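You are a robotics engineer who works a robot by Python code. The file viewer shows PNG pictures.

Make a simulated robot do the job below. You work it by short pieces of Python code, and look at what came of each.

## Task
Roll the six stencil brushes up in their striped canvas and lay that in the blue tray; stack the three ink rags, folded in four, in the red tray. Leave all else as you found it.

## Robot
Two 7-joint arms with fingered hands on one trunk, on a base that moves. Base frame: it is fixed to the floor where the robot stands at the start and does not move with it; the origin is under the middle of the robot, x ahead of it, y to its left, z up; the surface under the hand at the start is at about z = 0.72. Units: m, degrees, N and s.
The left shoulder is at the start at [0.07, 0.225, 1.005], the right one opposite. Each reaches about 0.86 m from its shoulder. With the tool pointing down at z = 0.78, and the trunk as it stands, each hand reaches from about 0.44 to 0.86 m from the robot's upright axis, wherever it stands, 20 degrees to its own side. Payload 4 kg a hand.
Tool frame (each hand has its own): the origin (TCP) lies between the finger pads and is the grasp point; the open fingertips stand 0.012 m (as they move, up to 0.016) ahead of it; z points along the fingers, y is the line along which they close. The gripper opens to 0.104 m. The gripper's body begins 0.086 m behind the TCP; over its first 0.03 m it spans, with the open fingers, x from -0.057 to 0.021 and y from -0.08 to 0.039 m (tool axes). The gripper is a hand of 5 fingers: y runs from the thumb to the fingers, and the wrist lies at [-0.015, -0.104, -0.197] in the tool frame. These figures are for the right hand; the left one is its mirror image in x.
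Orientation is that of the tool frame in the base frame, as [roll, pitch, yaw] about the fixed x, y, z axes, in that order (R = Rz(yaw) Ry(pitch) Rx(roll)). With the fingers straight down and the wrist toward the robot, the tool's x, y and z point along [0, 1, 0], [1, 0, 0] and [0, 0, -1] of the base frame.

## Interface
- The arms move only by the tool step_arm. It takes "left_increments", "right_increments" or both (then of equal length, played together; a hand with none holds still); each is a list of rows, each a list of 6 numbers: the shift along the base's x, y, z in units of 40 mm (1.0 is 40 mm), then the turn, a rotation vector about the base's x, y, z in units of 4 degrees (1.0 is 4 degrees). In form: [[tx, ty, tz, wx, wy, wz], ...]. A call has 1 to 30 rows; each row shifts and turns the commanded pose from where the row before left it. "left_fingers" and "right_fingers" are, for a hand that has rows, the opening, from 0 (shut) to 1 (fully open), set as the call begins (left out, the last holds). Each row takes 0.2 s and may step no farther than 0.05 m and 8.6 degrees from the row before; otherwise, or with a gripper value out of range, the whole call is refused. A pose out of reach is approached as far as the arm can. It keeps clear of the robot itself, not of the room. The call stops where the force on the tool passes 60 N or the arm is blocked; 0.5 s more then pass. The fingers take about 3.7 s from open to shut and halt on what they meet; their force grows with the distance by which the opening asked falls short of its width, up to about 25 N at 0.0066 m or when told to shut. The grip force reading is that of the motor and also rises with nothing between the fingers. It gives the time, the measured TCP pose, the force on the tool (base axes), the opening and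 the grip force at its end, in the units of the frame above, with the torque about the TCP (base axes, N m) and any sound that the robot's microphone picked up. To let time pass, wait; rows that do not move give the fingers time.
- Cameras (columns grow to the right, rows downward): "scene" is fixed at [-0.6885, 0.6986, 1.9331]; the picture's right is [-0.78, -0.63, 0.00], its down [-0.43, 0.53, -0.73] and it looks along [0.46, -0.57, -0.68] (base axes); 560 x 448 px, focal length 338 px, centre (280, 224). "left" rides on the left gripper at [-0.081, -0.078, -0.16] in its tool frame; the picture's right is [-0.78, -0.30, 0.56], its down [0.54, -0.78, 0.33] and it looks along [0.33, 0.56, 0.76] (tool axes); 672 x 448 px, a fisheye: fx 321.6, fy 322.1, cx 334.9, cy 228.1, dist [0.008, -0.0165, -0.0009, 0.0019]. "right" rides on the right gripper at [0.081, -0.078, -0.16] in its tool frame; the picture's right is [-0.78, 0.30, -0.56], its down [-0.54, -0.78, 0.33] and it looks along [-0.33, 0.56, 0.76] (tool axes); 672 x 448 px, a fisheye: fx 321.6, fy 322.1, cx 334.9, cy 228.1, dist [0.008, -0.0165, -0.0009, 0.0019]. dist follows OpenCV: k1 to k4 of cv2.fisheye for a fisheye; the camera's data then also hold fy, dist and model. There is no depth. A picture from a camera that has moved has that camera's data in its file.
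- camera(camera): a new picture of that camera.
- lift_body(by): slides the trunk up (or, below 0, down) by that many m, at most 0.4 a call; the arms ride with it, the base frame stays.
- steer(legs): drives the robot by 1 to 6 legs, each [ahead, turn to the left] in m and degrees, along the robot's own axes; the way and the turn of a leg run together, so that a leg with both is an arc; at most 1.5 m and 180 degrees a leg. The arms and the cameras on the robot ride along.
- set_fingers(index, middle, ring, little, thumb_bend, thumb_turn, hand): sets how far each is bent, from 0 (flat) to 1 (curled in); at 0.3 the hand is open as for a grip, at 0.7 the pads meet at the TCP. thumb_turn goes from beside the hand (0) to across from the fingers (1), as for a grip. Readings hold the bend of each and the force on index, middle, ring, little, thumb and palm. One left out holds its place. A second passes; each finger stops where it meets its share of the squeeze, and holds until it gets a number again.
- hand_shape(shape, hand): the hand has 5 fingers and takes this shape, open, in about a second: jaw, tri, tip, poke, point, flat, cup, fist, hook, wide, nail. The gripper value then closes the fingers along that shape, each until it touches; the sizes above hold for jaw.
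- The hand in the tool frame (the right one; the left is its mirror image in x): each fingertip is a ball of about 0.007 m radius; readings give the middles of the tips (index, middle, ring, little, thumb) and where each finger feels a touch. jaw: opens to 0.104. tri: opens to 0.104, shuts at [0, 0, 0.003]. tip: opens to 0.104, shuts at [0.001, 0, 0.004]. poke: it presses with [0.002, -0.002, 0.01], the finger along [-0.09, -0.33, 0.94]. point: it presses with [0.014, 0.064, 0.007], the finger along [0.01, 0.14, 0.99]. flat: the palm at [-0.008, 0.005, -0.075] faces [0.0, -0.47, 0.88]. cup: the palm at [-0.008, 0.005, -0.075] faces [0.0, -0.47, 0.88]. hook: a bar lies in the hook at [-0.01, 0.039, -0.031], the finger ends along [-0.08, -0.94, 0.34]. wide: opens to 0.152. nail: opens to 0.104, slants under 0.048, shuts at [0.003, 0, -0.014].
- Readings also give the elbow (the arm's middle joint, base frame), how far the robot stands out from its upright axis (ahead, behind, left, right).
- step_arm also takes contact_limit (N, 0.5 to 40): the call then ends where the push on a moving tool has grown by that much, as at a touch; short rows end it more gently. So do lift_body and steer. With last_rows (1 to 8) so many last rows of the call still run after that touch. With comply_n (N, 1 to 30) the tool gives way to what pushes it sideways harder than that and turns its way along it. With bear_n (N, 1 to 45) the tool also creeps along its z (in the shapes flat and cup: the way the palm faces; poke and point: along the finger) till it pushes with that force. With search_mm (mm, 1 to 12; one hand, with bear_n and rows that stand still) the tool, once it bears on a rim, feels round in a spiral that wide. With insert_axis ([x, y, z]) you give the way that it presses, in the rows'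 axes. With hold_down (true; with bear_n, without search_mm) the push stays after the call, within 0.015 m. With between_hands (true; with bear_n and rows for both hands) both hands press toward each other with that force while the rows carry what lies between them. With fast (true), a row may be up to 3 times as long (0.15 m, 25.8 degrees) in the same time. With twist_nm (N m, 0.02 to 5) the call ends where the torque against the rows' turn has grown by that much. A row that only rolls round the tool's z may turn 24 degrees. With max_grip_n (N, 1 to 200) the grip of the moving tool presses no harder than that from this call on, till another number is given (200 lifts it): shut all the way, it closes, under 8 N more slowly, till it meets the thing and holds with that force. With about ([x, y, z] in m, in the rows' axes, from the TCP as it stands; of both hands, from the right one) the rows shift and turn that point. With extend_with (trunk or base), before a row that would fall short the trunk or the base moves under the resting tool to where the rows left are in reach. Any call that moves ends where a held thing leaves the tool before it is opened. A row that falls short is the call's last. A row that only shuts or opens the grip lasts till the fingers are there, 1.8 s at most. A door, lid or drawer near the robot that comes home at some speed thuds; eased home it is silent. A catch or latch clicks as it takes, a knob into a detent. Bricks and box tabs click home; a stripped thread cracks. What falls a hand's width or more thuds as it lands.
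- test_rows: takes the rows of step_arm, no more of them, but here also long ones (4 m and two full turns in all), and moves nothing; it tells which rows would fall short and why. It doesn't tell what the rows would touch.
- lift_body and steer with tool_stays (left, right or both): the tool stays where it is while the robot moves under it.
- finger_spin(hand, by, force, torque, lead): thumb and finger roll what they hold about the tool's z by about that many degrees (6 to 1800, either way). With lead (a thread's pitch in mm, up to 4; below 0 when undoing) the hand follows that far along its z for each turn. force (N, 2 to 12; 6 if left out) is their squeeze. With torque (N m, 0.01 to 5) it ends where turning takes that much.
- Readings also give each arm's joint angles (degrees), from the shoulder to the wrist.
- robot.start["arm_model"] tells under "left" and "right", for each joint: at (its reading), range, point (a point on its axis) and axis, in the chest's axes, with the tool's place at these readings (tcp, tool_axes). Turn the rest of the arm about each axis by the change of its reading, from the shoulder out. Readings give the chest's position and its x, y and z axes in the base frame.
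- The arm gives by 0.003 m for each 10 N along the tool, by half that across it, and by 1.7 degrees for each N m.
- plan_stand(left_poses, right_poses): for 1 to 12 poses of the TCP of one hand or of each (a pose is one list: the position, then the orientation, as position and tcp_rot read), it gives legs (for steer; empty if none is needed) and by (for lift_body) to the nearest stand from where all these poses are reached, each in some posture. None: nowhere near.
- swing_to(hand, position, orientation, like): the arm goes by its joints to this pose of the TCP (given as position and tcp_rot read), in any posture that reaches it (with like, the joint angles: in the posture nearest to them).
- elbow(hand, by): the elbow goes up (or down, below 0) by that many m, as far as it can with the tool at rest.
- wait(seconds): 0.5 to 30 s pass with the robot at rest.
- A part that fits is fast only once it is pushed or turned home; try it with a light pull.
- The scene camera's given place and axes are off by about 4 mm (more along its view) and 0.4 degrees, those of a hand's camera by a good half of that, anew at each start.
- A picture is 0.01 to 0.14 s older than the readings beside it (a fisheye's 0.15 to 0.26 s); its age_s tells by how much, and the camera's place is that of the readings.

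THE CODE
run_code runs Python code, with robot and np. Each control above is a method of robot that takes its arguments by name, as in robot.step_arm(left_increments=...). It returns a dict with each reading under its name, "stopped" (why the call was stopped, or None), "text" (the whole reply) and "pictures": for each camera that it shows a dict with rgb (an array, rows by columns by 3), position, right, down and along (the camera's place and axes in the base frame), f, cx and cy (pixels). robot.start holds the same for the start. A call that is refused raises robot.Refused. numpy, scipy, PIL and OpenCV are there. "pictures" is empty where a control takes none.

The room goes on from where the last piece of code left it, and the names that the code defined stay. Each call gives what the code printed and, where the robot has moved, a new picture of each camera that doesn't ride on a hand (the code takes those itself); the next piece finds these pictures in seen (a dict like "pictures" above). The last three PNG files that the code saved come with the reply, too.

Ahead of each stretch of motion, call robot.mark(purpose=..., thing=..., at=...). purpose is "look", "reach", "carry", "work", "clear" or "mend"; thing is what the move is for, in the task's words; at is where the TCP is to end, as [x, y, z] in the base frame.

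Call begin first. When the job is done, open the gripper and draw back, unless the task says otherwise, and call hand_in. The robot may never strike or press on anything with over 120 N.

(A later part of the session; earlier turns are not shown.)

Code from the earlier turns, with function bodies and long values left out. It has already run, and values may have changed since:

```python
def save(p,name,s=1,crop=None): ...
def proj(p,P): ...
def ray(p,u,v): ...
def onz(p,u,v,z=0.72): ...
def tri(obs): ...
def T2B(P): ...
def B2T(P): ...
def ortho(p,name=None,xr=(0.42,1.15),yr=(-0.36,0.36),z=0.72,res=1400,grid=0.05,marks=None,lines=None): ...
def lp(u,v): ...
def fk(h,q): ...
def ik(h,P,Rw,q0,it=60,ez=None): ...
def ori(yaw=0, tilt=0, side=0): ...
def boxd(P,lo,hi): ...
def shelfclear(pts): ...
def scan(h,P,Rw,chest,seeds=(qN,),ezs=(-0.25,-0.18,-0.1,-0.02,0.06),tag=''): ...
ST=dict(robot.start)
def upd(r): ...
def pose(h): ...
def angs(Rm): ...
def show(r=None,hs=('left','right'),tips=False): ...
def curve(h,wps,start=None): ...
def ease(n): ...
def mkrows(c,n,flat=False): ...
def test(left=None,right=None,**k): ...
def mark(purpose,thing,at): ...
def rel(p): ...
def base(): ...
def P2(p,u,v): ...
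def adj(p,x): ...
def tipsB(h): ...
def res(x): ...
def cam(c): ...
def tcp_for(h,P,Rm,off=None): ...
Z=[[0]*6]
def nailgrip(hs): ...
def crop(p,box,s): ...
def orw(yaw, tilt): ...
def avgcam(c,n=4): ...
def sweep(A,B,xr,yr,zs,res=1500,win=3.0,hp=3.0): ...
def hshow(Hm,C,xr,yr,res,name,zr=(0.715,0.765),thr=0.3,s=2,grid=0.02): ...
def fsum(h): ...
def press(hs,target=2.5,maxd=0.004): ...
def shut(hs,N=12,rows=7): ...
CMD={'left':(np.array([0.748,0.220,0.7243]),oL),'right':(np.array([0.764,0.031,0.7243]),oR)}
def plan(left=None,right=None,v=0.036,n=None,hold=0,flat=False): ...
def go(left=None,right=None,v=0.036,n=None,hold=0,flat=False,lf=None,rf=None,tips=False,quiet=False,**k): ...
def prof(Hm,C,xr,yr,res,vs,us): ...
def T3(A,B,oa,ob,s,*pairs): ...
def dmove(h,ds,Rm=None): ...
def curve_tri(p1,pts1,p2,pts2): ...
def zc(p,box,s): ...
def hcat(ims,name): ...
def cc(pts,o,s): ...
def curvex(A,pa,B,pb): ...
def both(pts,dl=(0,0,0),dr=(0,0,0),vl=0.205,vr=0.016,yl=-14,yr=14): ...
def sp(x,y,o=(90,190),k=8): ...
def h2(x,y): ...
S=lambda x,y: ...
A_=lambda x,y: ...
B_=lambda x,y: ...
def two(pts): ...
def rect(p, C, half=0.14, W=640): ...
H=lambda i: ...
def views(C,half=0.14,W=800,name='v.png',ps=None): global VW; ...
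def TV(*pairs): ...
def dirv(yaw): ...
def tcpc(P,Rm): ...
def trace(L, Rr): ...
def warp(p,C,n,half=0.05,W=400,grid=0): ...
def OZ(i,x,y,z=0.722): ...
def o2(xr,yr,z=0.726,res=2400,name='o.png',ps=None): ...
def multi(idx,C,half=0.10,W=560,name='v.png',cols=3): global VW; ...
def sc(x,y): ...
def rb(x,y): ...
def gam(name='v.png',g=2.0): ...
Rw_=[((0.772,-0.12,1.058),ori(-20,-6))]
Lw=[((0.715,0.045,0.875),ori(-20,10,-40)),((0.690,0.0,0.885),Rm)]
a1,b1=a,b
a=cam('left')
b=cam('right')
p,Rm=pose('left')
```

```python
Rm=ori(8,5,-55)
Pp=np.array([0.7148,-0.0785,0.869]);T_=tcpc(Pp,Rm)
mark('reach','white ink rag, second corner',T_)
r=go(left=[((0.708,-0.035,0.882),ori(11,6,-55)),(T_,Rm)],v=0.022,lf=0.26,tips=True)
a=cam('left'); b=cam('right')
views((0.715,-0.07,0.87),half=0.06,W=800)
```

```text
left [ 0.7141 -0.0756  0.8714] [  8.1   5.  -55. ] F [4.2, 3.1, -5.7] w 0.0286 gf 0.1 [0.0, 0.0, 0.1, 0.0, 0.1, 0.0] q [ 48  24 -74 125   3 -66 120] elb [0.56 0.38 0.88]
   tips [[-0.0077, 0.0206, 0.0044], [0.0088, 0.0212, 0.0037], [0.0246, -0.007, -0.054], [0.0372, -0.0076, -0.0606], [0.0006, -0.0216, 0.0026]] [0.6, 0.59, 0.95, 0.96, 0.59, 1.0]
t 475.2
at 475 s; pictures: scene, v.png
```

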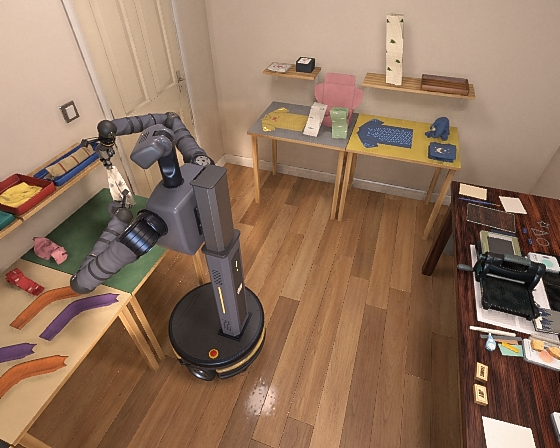

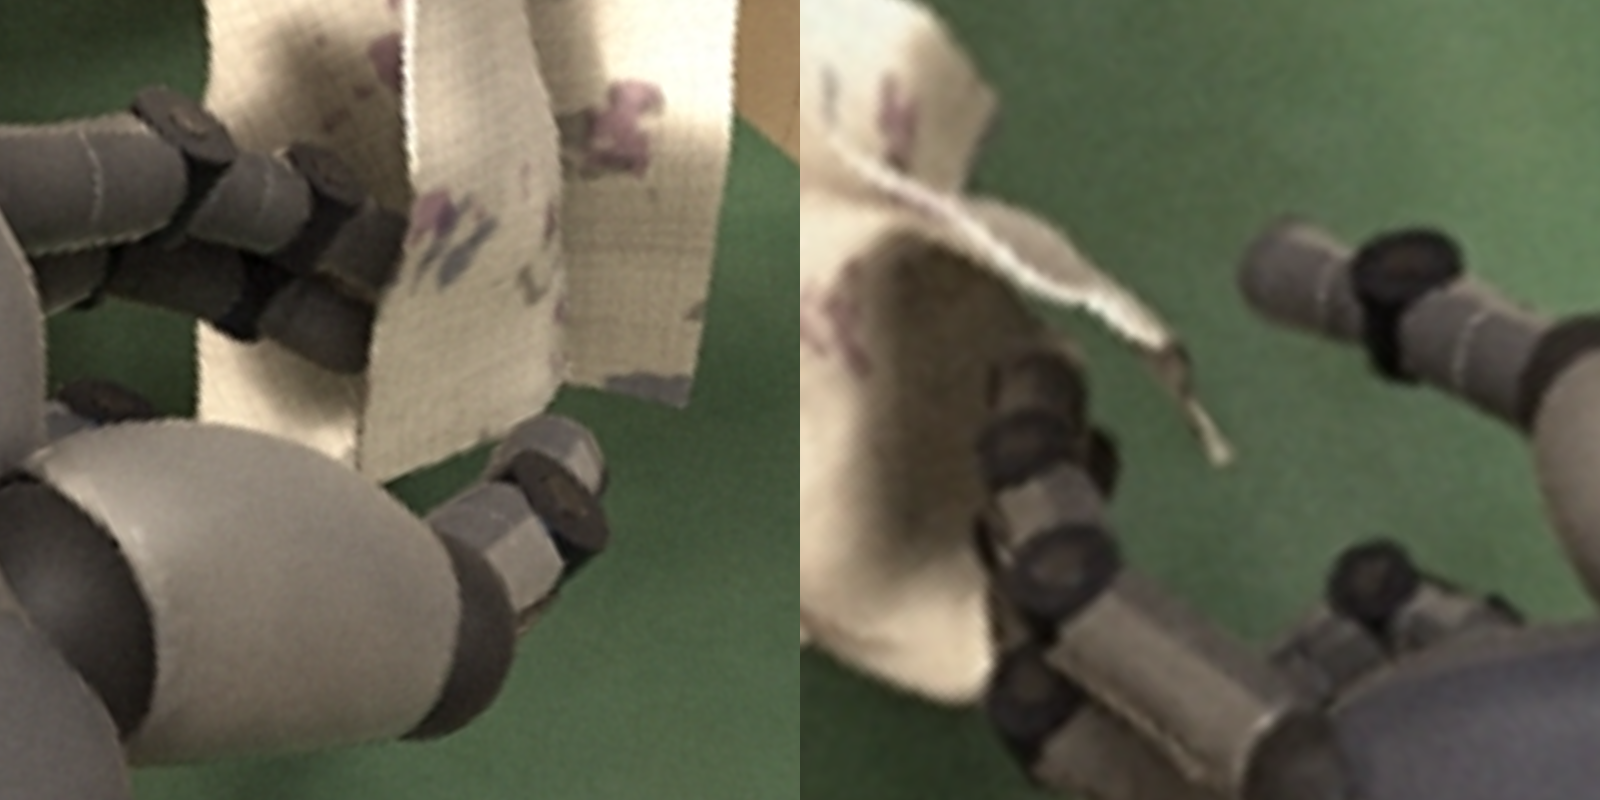

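```python
shut(['left'],12,7)
a=cam('left'); b=cam('right')
views((0.715,-0.07,0.87),half=0.06,W=700,name='v0.png')
RL=ori(-12,0,0);RR=ori(12,-2)
Lw=[((0.715,0.030,0.900),ori(0,3,-30)),((0.715,0.103,0.985),RL)]
Rw_=[((0.745,-0.115,1.025),ori(-4,-4)),((0.715,-0.103,0.985),RR)]
r=test(left=Lw,right=Rw_,v=0.03)
if 'every row is in reach' in r['text'] and ST['left_fingertips'][4][1]<-0.0055:
    mark('work','white ink rag, spread by two corners',Lw[-1][0])
    r=go(left=Lw,right=Rw_,v=0.03,tips=True,hold=2)
    a=cam('left'); b=cam('right')
    views((0.70,0.0,0.87),half=0.16,W=800)
```

```text
left [ 0.7144 -0.0755  0.8714] [  8.1   5.  -55. ] F [4.5, 3.8, -5.0] w 0.0 gf 12.5 [0.0, 0.0, 0.1, 0.1, 0.0, 0.0] q [ 48  24 -74 125   3 -65 120] elb [0.56 0.38 0.88]
   tips [[-0.0101, 0.0009, 0.0044], [0.0107, 0.0022, 0.0054], [0.0249, -0.005, -0.0654], [0.0363, -0.0053, -0.0712], [0.0014, -0.009, 0.0043]] [0.7, 0.71, 1.0, 1.0, 0.7, 1.0]
t 478.7
12 rows: every row is in reach
left [0.7142 0.1027 0.9849] [-11.8  -0.    0.1] F [7.3, 1.0, -5.8] w 0.0 gf 11.9 [0.0, 0.1, 0.0, 0.1, 0.0, 0.0] q [ 90  36 -70 126  65 -97  73] elb [0.61 0.44 1.09]
   tips [[-0.0094, 0.0017, 0.0045], [0.0107, 0.0022, 0.0054], [0.0251, -0.0045, -0.0662], [0.0363, -0.0053, -0.0712], [0.0006, -0.0088, 0.0034]] [0.7, 0.71, 1.0, 1.0, 0.7, 1.0]
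right [ 0.7141 -0.101   0.9822] [12.3 -2.6  0.5] F [-0.3, 2.5, 1.4] w 0.0 gf 12.1 [0.1, 0.0, 0.0, 0.0, 0.1, 0.1] q [ 102   50  -83  128 -105   83 -114] elb [ 0.54 -0.43  1.13]
   tips [[0.0093, 0.0023, 0.0035], [-0.0072, 0.0018, 0.0038], [-0.0249, -0.0053, -0.0656], [-0.0371, -0.0051, -0.0713], [-0.0002, -0.0084, 0.0044]] [0.7, 0.71, 1.0, 1.0, 0.7, 1.0]
t 483.1
at 484 s; pictures: scene, v0.png, v.png
```

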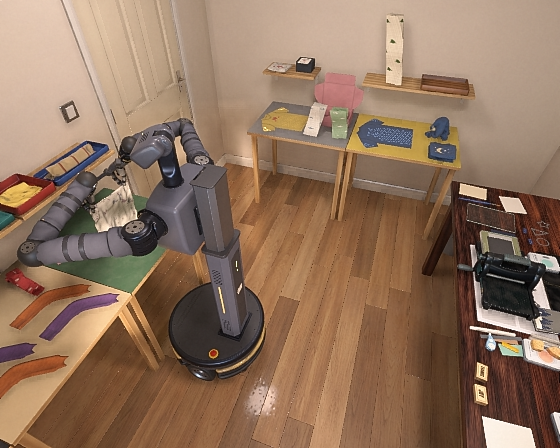

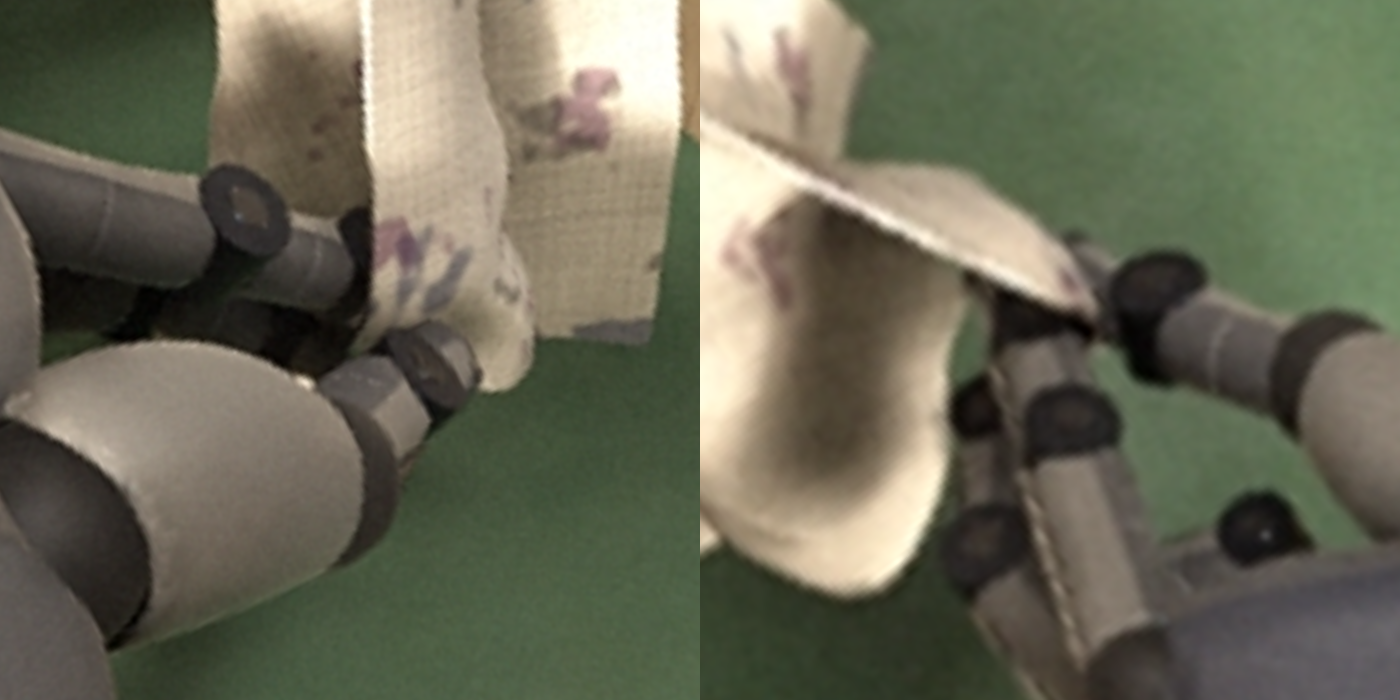

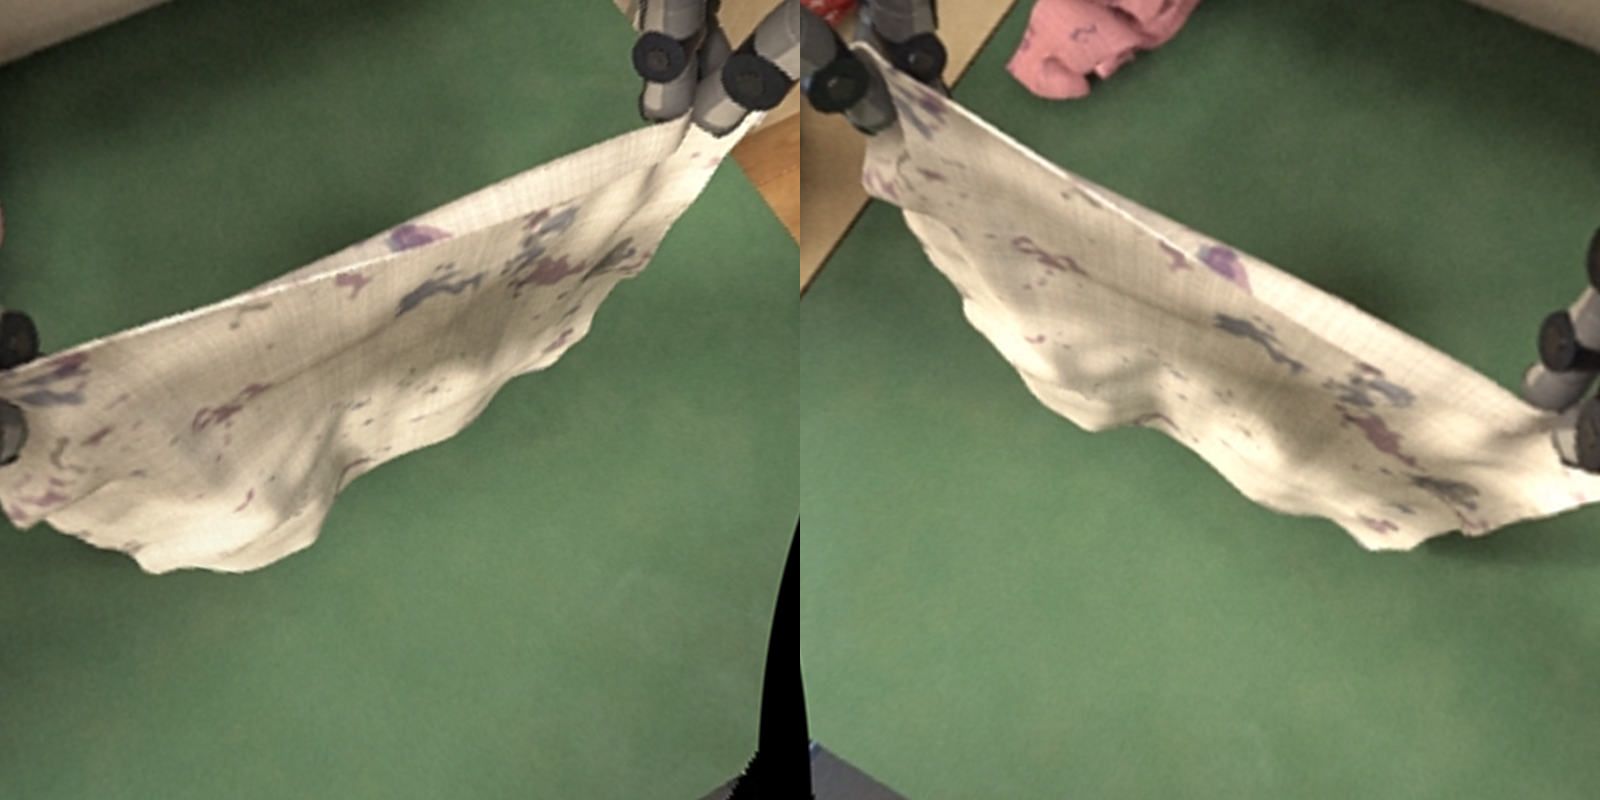

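```python
a=cam('left'); b=cam('right'); s=cam('scene')
hcat([warp(p,(0.705,0,0.86),(-1,0,0.05),0.17,560,0.05) for p in (a,b,s)],'w.png')
views((0.71,-0.06,0.97),half=0.08,W=800);gam(g=1.6)
```

```text
at 485 s; pictures: w.png, v.png
```

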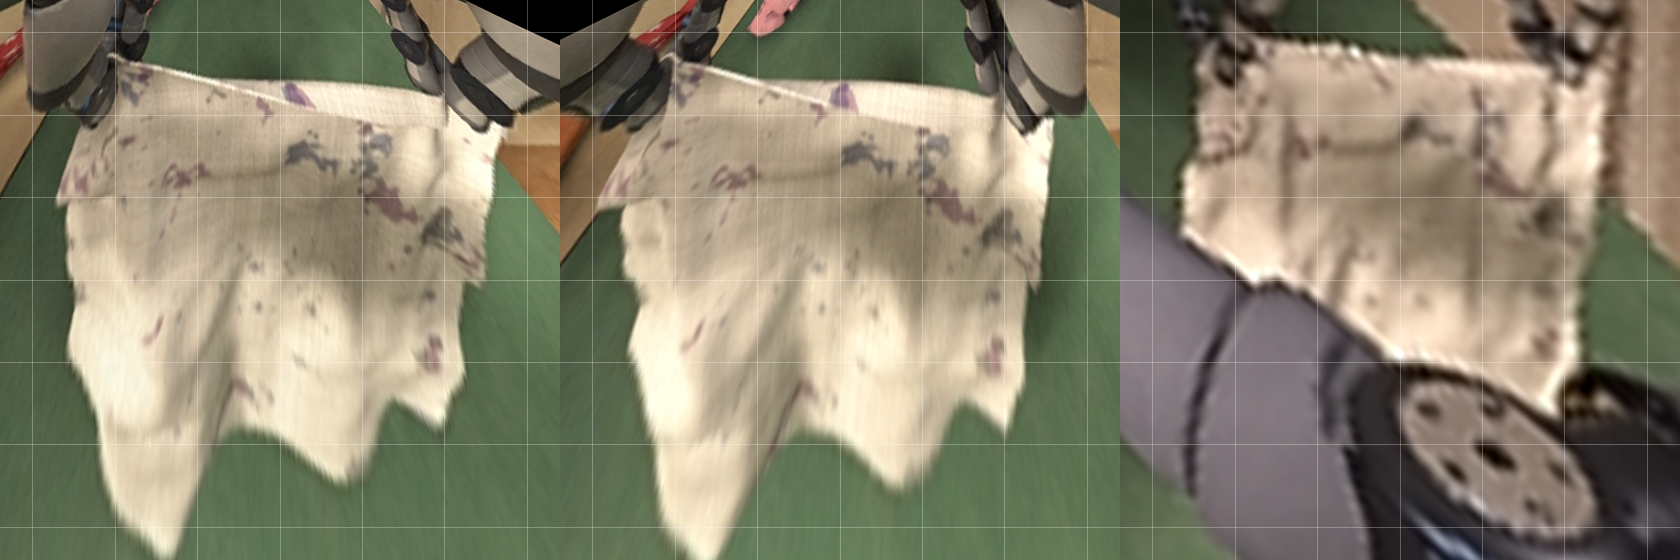

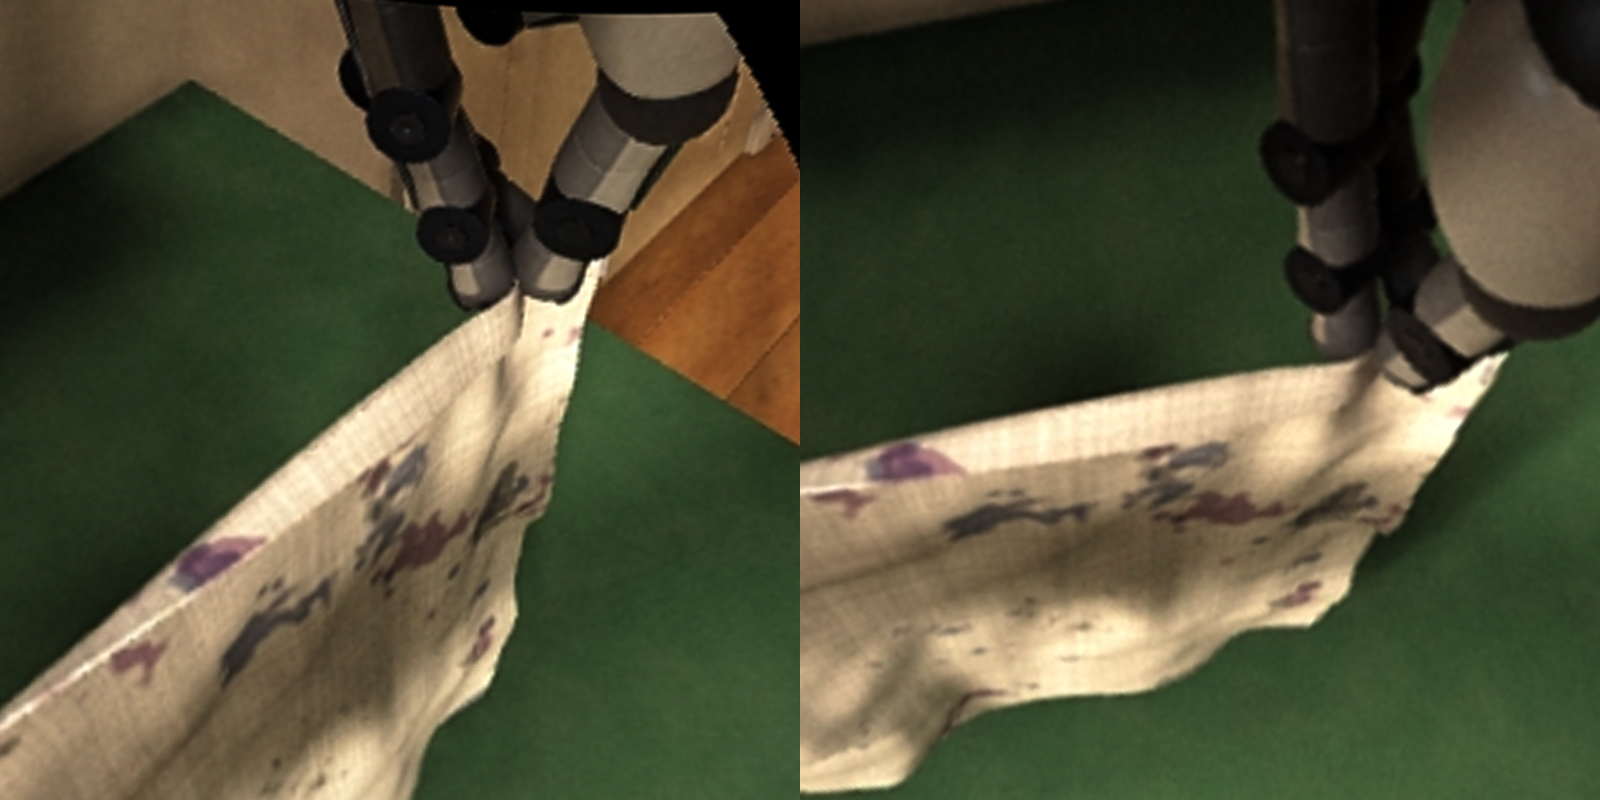

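```python
path=[(0.745,0.950),(0.79,0.917),(0.83,0.876),(0.853,0.843)]
Lw=[((u,0.103,z),RL) for u,z in path]
Rw_=[((u,-0.101,z),RR) for u,z in path]
CMD.clear()
r=test(left=Lw,right=Rw_,v=0.022)
if 'every row is in reach' in r['text']:
    mark('work','white ink rag, lay the lower half',Lw[-1][0])
    r=go(left=Lw,right=Rw_,v=0.022)
    a=cam('left'); b=cam('right')
    views((0.78,0.0,0.74),half=0.16,W=800);gam(g=1.3)
```

```text
11 rows: every row is in reach
left [0.8537 0.1028 0.8424] [-12.4   0.   -0.2] F [2.4, -1.2, -1.2] w 0.0 gf 12.0 [0.0, 0.0, 0.0, 0.0, 0.0, 0.0] q [ 76  32 -80  99  48 -73  58] elb [0.61 0.42 1.02]
right [ 0.853  -0.1004  0.8422] [12.1 -1.6 -0.1] F [-0.2, 2.5, -0.6] w 0.0 gf 12.1 [0.0, 0.0, 0.0, 0.0, 0.1, 0.1] q [  86   41  -92  101 -122   63 -124] elb [ 0.59 -0.39  1.07]
t 487.6
at 488 s; pictures: scene, v.png
```

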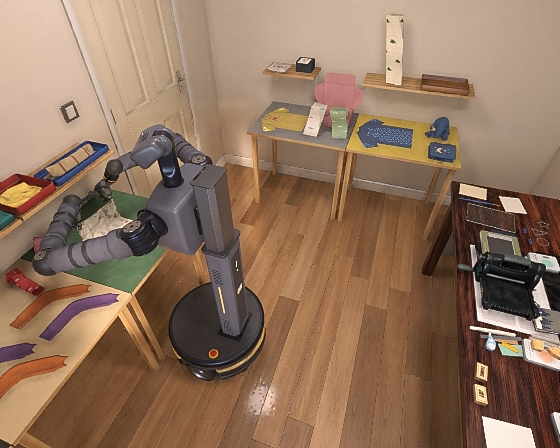

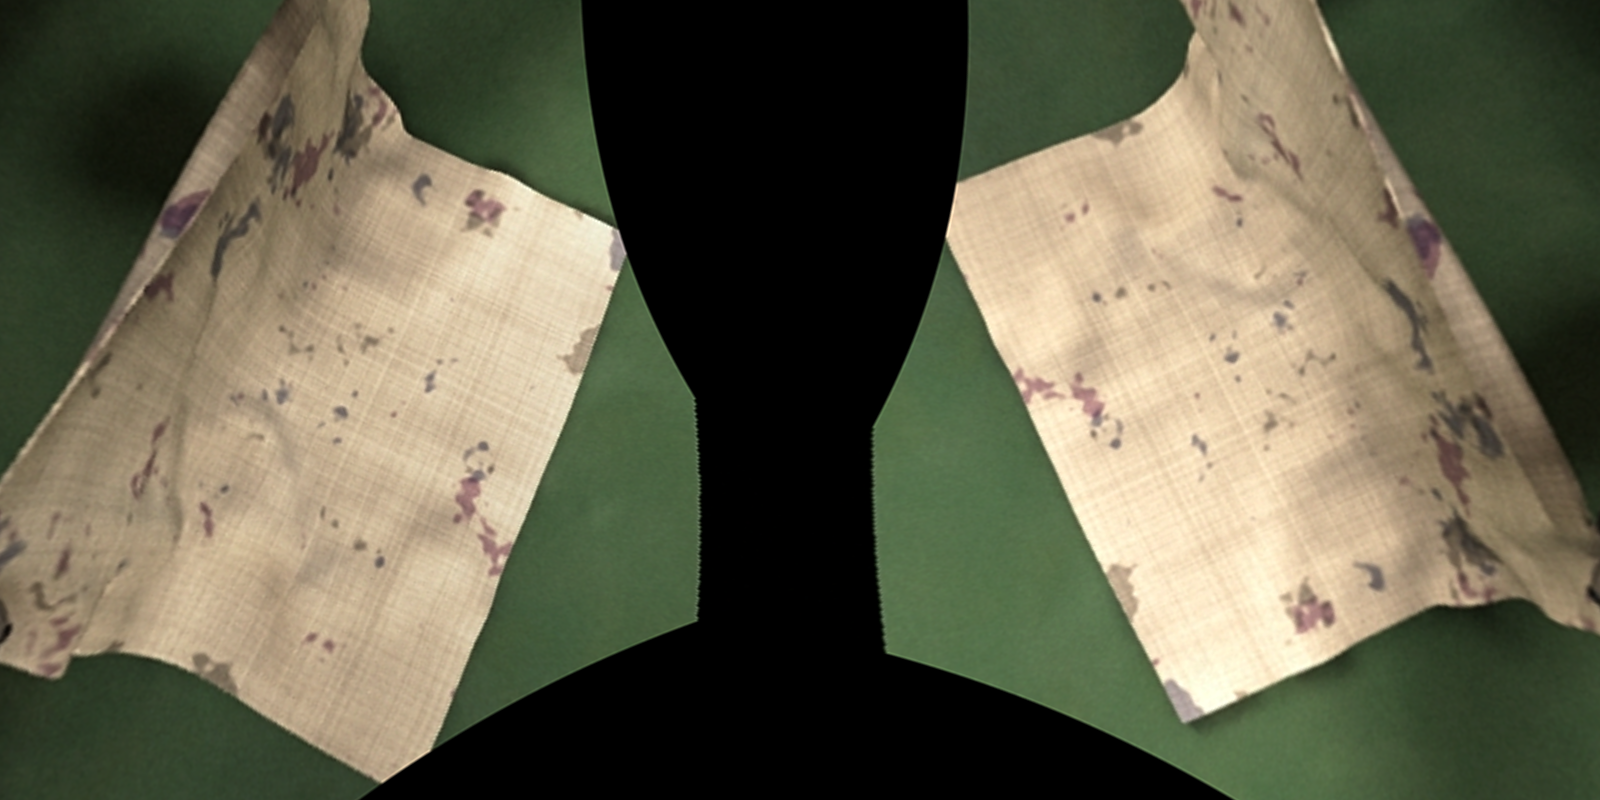

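```python
o=TV(('NRst',620,250,1180,697),('gs',578,350,1122,590),('pinkE',495,552,1035,385),('flower',484,209,1312,612),('moon',423,187,1371,575),('dark',352,130,1467,542),('redbig',305,168,1450,460),('blue2',280,135,1470,420),('purple',185,213,1424,243),('gsL',215,672,1120,132),('p1',320,642,1076,212),('p2',207,519,1227,194),('p3',147,465,1280,142),('p4',64,560,1236,14),('pk',160,287,1388,207))
NR=OZ(1,1185,722,0.724)
def inter(p1,p2,p3,p4):
    A=np.array([p2[:2]-p1[:2],p3[:2]-p4[:2]]).T;t=np.linalg.solve(A,p3[:2]-p1[:2]);return p1[:2]+t[0]*(p2[:2]-p1[:2])
NL=inter(OZ(0,240,694),OZ(0,378,780),OZ(0,497,585),OZ(0,433,745));print('NL',NL,np.linalg.norm(NL-NR[:2]))
views((0.845,0.09,0.82),half=0.07,W=800,name='v1.png');VW1=VW
views((0.845,-0.09,0.82),half=0.07,W=800,name='v2.png');VW2=VW
```

```text
NRst [ 0.7195 -0.099   0.7307] [-0.4 -0.4]
gs [ 0.7179 -0.0529  0.7232] [0.7 0.8]
pinkE [0.721  0.0402 0.7232] [-0.5 -0.8]
flower [ 0.7807 -0.0956  0.7262] [-0.4 -0.4]
moon [ 0.8089 -0.0935  0.7284] [-0.1 -0.1]
dark [ 0.843  -0.0955  0.7484] [-0.5 -0.5]
redbig [ 0.8469 -0.064   0.7668] [-0.2 -0.2]
blue2 [ 0.8429 -0.0516  0.8102] [-0.1 -0.1]
purple [ 0.8401 -0.0052  0.8475] [-0.3 -0.3]
gsL [0.8056 0.1277 0.7222] [-0.1 -0.2]
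p1 [0.7713 0.0993 0.7288] [0.1 0.1]
p2 [0.831  0.073  0.7371] [-0.1 -0.1]
p3 [0.841  0.0586 0.7938] [-0.3 -0.3]
p4 [0.8367 0.0857 0.8271] [-0.1 -0.1]
pk [0.8447 0.0115 0.8313] [0.1 0.1]
[ 0.7165 -0.1097  0.724 ]
[0.7927 0.1313 0.722 ]
[0.7297 0.1386 0.722 ]
[0.7144 0.0521 0.722 ]
[0.7149 0.1185 0.722 ]
NL [0.71506654 0.14031778] 0.25004494376205993
at 488 s; pictures: v1.png, v2.png
```

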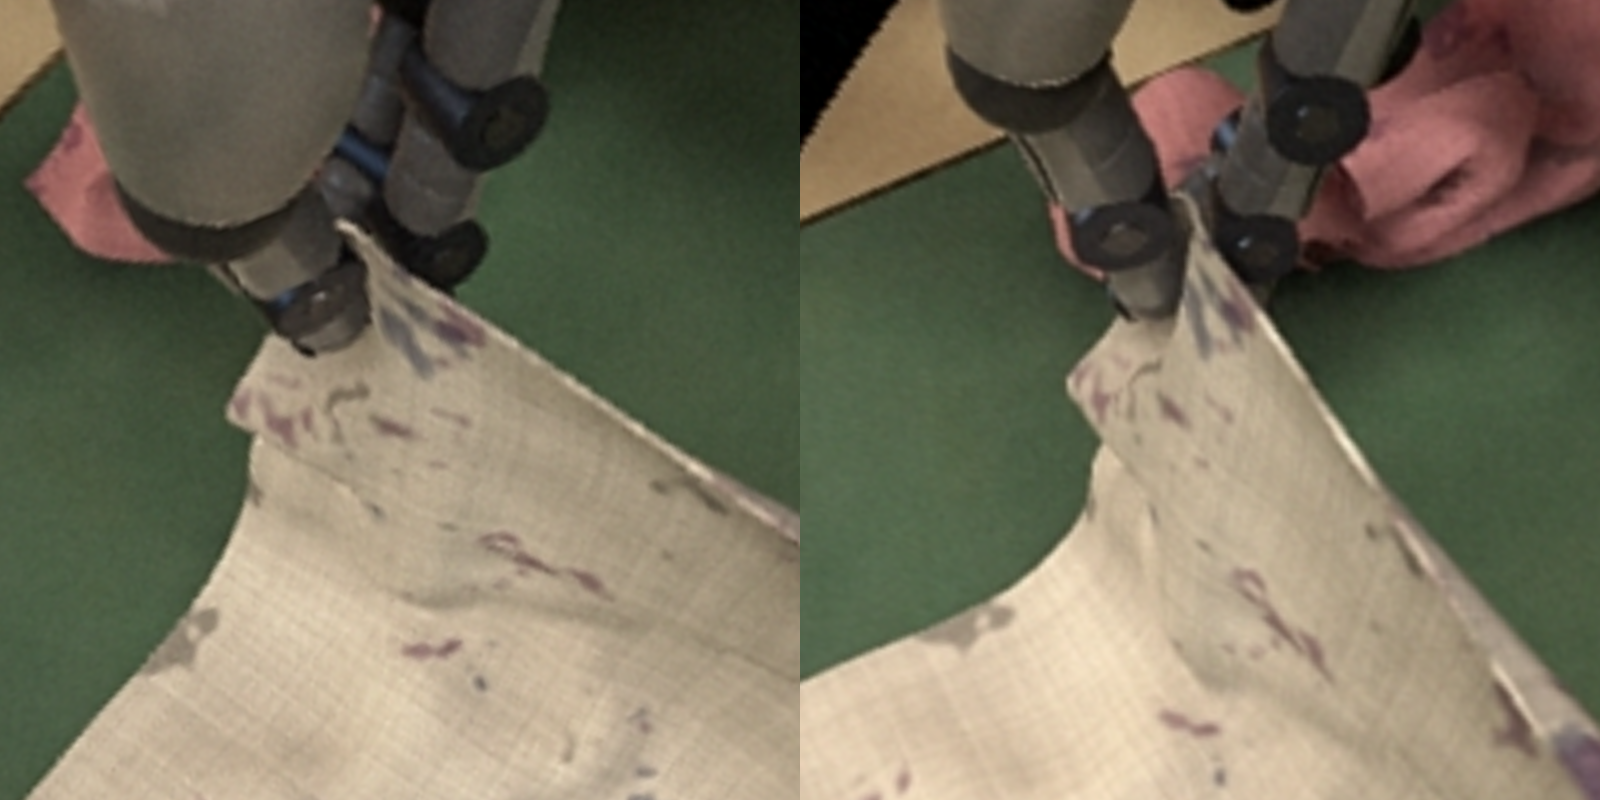

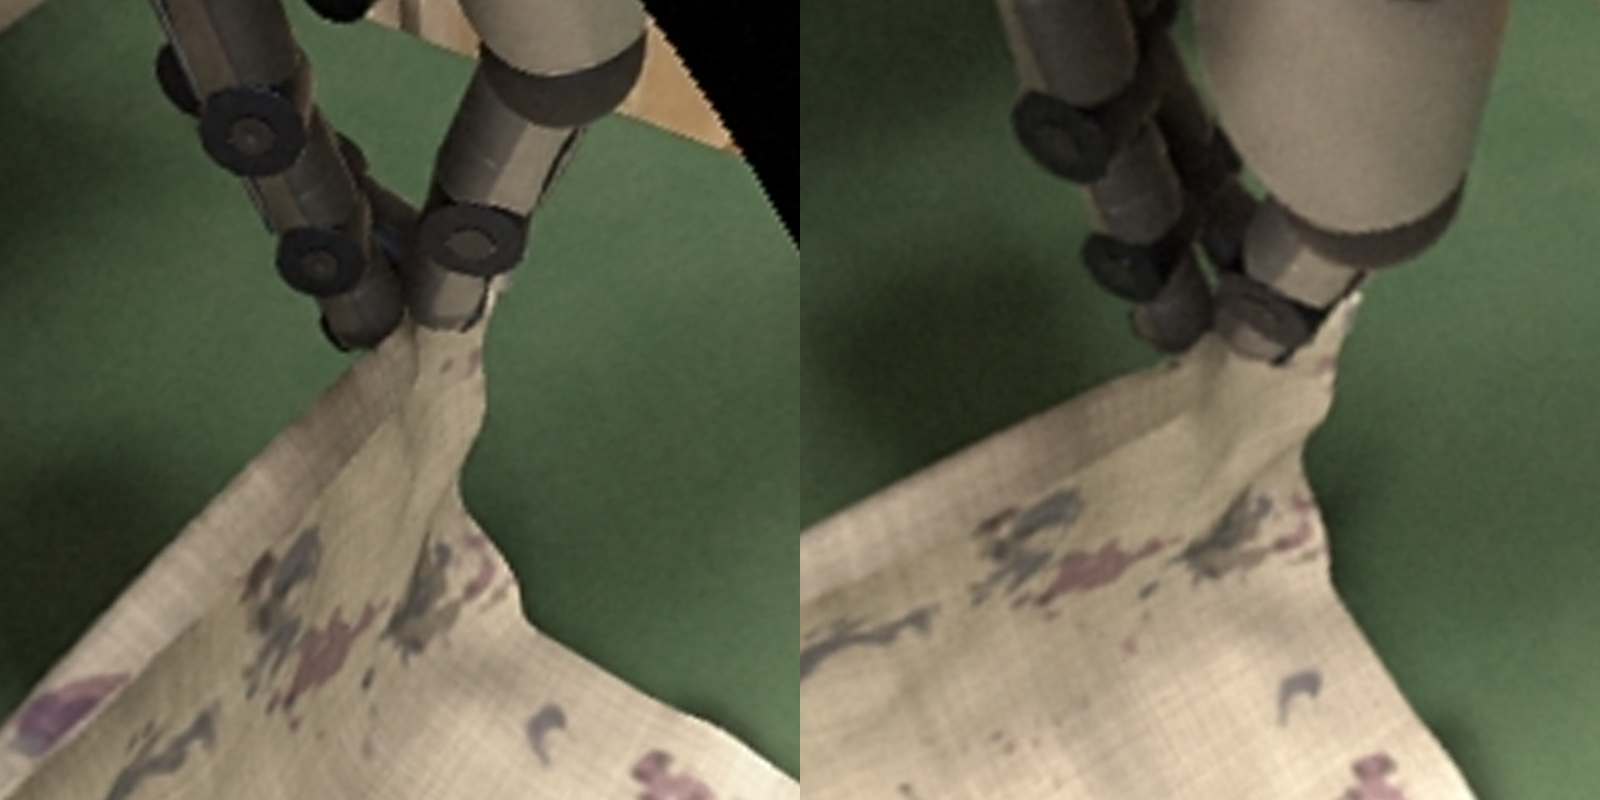

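```python
Lw=[((0.818,0.109,0.818),RL),((0.775,0.115,0.782),RL),((0.746,0.118,0.743),RL)]
Rw_=[((0.818,-0.096,0.820),ori(12,-6)),((0.772,-0.090,0.786),ori(12,-12)),((0.743,-0.087,0.747),ori(12,-16))]
r=test(left=Lw,right=Rw_,v=0.02)
if 'every row is in reach' in r['text']:
    mark('work','white ink rag, first fold',Lw[-1][0])
    r=go(left=Lw,right=Rw_,v=0.02)
    a=cam('left'); b=cam('right')
    o2((0.66,0.90),(-0.16,0.18))
    views((0.76,0.015,0.73),half=0.15,W=800);gam(g=1.3)
```

```text
10 rows: every row is in reach
left [0.746  0.118  0.7437] [-11.9   0.    0. ] F [6.6, -1.1, -3.6] w 0.0 gf 11.8 [0.1, 0.0, 0.0, 0.1, 0.0, 0.0] q [ 64  40 -88 118  30 -74  73] elb [0.57 0.45 0.97]
right [ 0.743  -0.0867  0.7479] [ 12.1 -15.8   0.1] F [-1.2, 3.6, -0.4] w 0.0 gf 11.9 [0.0, 0.1, 0.0, 0.0, 0.1, 0.0] q [  78   40  -98  110 -123   69 -116] elb [ 0.58 -0.39  1.03]
t 490.2
at 490 s; pictures: scene, o.png, v.png
```

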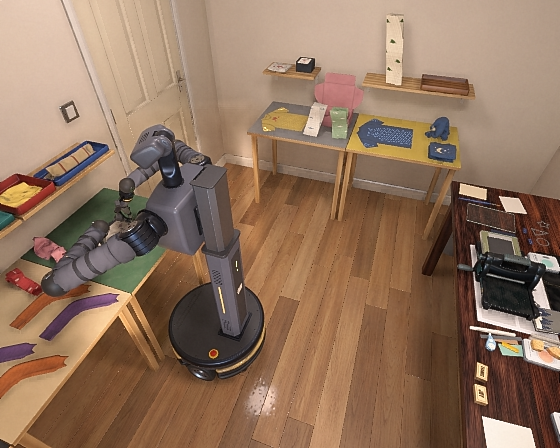

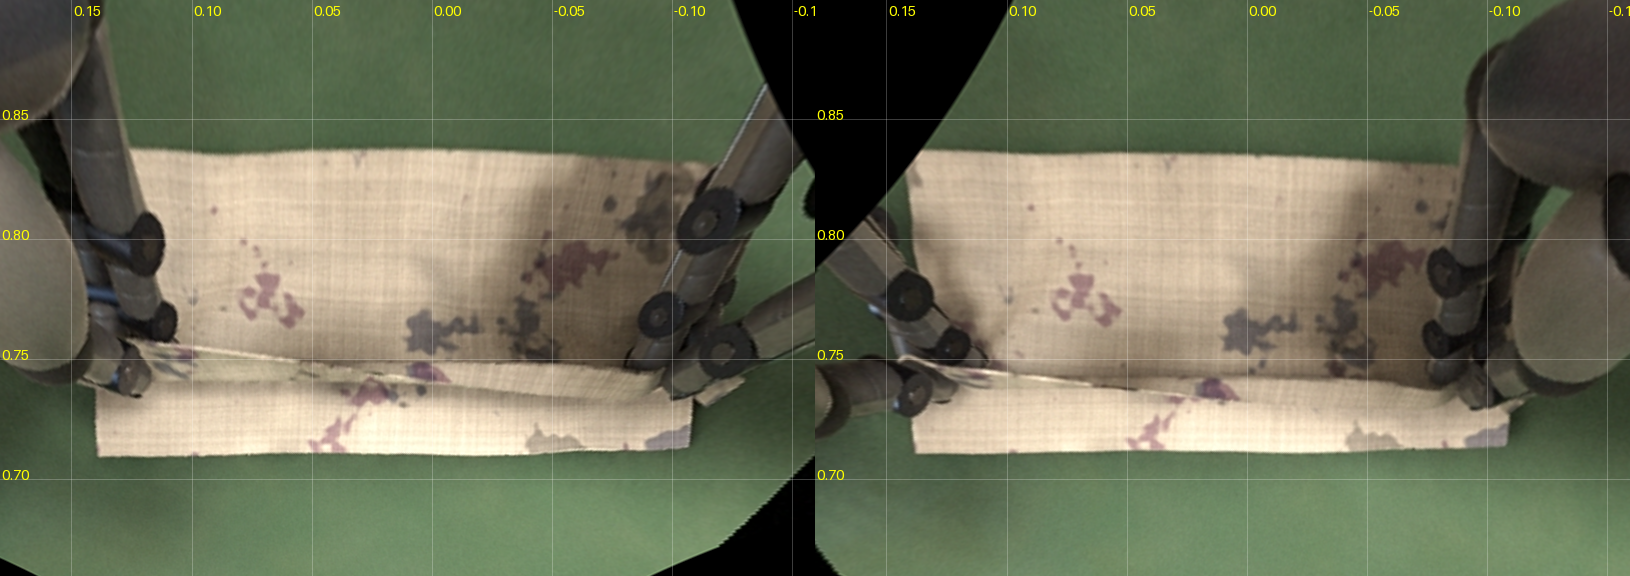

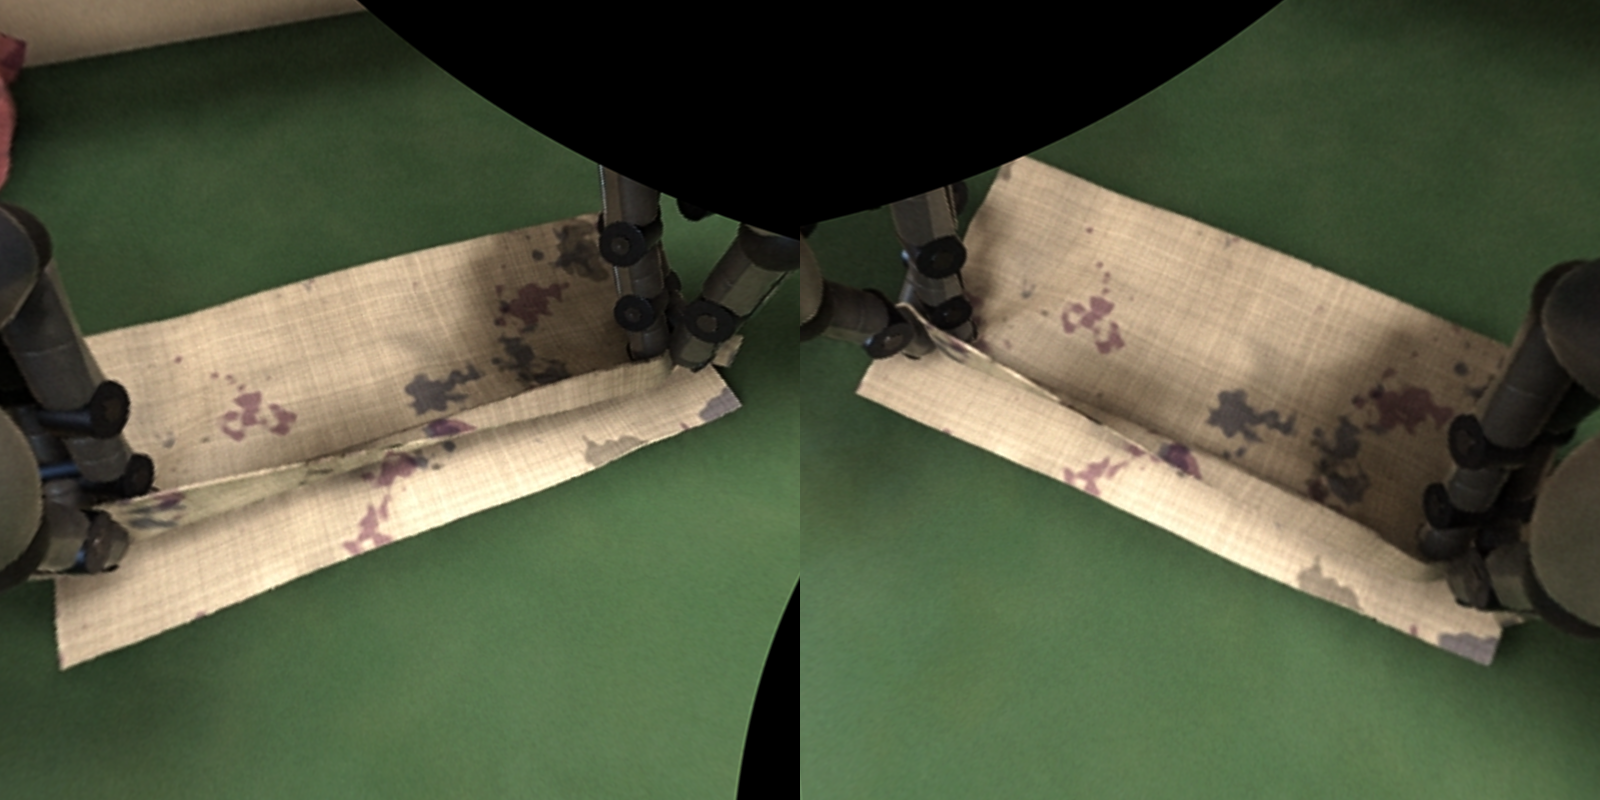

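```python
mark('clear','white ink rag',(0.755,0.115,0.81))
r=robot.step_arm(left_increments=Z*2,right_increments=Z*2,left_fingers=0.42,right_fingers=0.35);upd(r)
r=go(left=[((0.745,0.119,0.775),RL),((0.755,0.115,0.81),ori(-22,0))],right=[((0.741,-0.092,0.78),ori(12,-13)),((0.725,-0.14,0.83),ori(12,-3))],v=0.025)
a=cam('left'); b=cam('right')
o2((0.66,0.90),(-0.16,0.18))
views((0.77,0.015,0.73),half=0.15,W=800);gam(g=1.3)
```

```text
left [0.7552 0.1147 0.8102] [-21.9  -0.1   0.3] F [2.5, 2.0, -5.0] w 0.0442 gf 0.1 [0.0, 0.1, 0.1, 0.0, 0.0, 0.1] q [ 71  42 -83 120  43 -72  60] elb [0.57 0.46 1.  ]
right [ 0.7247 -0.1397  0.8299] [11.9 -3.1  0.1] F [0.2, 0.2, -0.4] w 0.0356 gf 0.0 [0.0, 0.1, 0.0, 0.0, 0.0, 0.0] q [  84   58  -94  128 -129   69 -114] elb [ 0.52 -0.46  1.06]
t 493.2
at 493 s; pictures: scene, o.png, v.png
```

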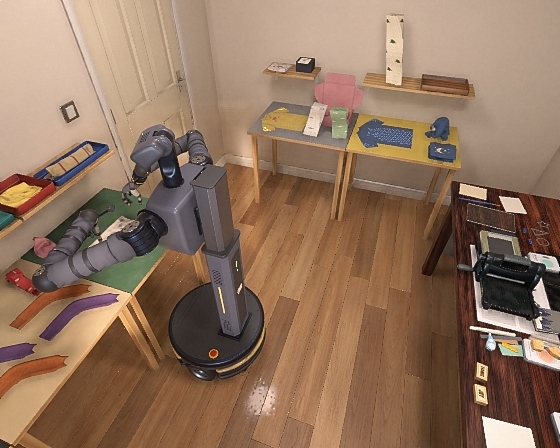

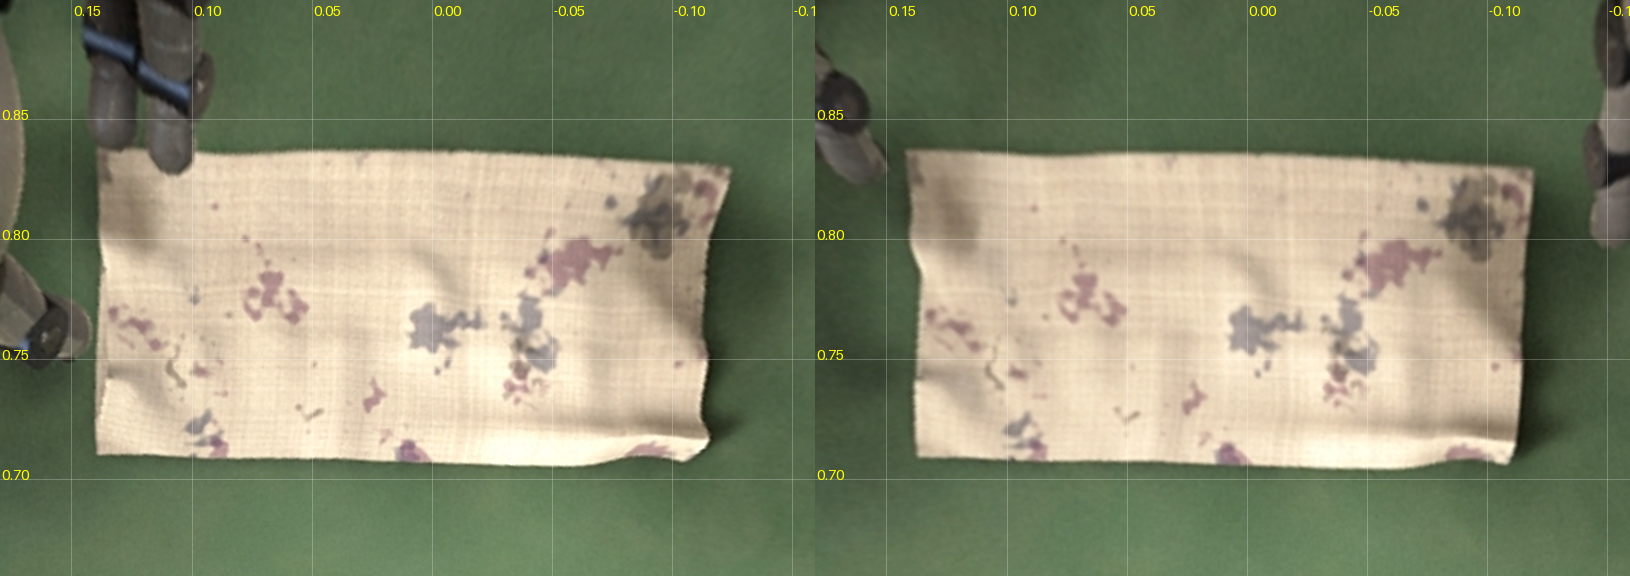

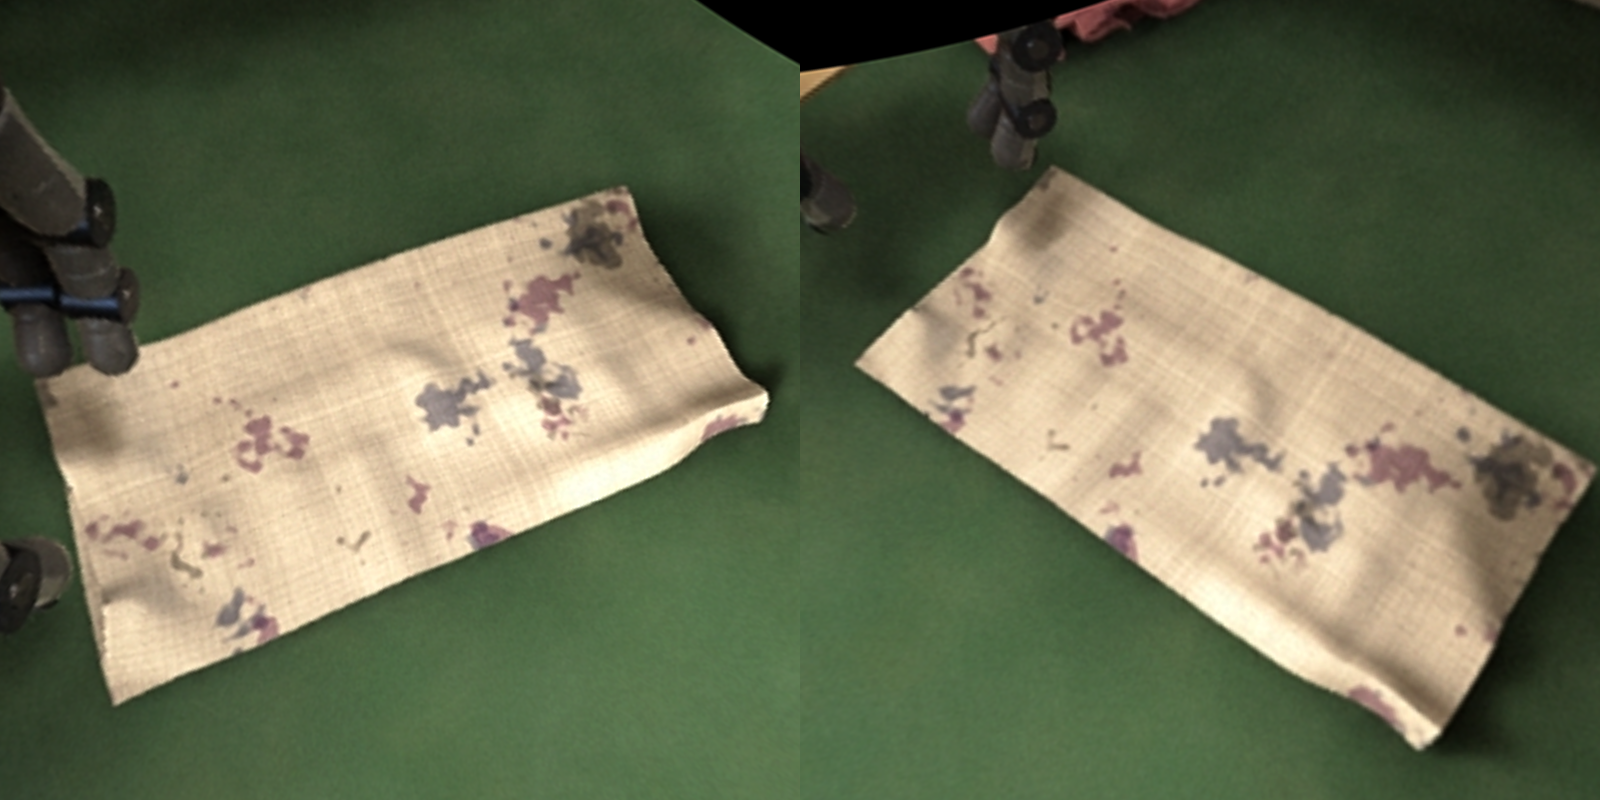

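```python
Rm=ori(-90,-1.5)
Pm=np.array([0.771,0.0195,0.728])
Lw=[((0.766,0.055,0.795),ori(-68,-1)),((0.771,0.021,0.765),Rm),(Pm,Rm)]
r=test(left=Lw,v=0.03)
if 'every row is in reach' in r['text']:
    mark('reach','white ink rag, middle of the strip',Pm)
    r=go(left=Lw,v=0.03,lf=0.42,hold=1,tips=True)
    mark('work','white ink rag, pinch the middle',Pm)
    shut(['left'],12,9)
    a=cam('left'); b=cam('right')
    views((0.77,0.015,0.73),half=0.15,W=800);gam(g=1.3)
```

```text
15 rows: every row is in reach
left [0.7706 0.0176 0.7327] [-89.9  -0.6  -0.1] F [1.5, 0.9, 9.0] w 0.0438 gf 0.2 [0.1, 0.1, 0.1, 0.0, 0.0, 0.0] q [ 70  25 -87  84  94 -52 -38] elb [0.62 0.38 0.98]
   tips [[-0.0091, 0.0261, 0.0039], [0.0088, 0.0285, 0.003], [0.0253, -0.0072, -0.0559], [0.0363, -0.0075, -0.0627], [0.0, -0.0299, 0.0035]] [0.54, 0.54, 0.95, 0.96, 0.51, 1.0]
t 496.9
left [0.7706 0.0167 0.7329] [-89.9  -0.8   0. ] F [1.3, -1.3, 9.8] w 0.0 gf 11.7 [0.0, 0.1, 0.0, 0.1, 0.0, 0.0] q [ 70  24 -87  84  94 -52 -38] elb [0.62 0.38 0.98]
   tips [[-0.0093, 0.0054, 0.0037], [0.0086, 0.0069, 0.0044], [0.0245, -0.007, -0.0599], [0.0359, -0.0077, -0.0656], [-0.0007, -0.0081, 0.0031]] [0.7, 0.7, 0.98, 0.99, 0.7, 1.0]
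t 499.2
at 499 s; pictures: scene, v.png
```

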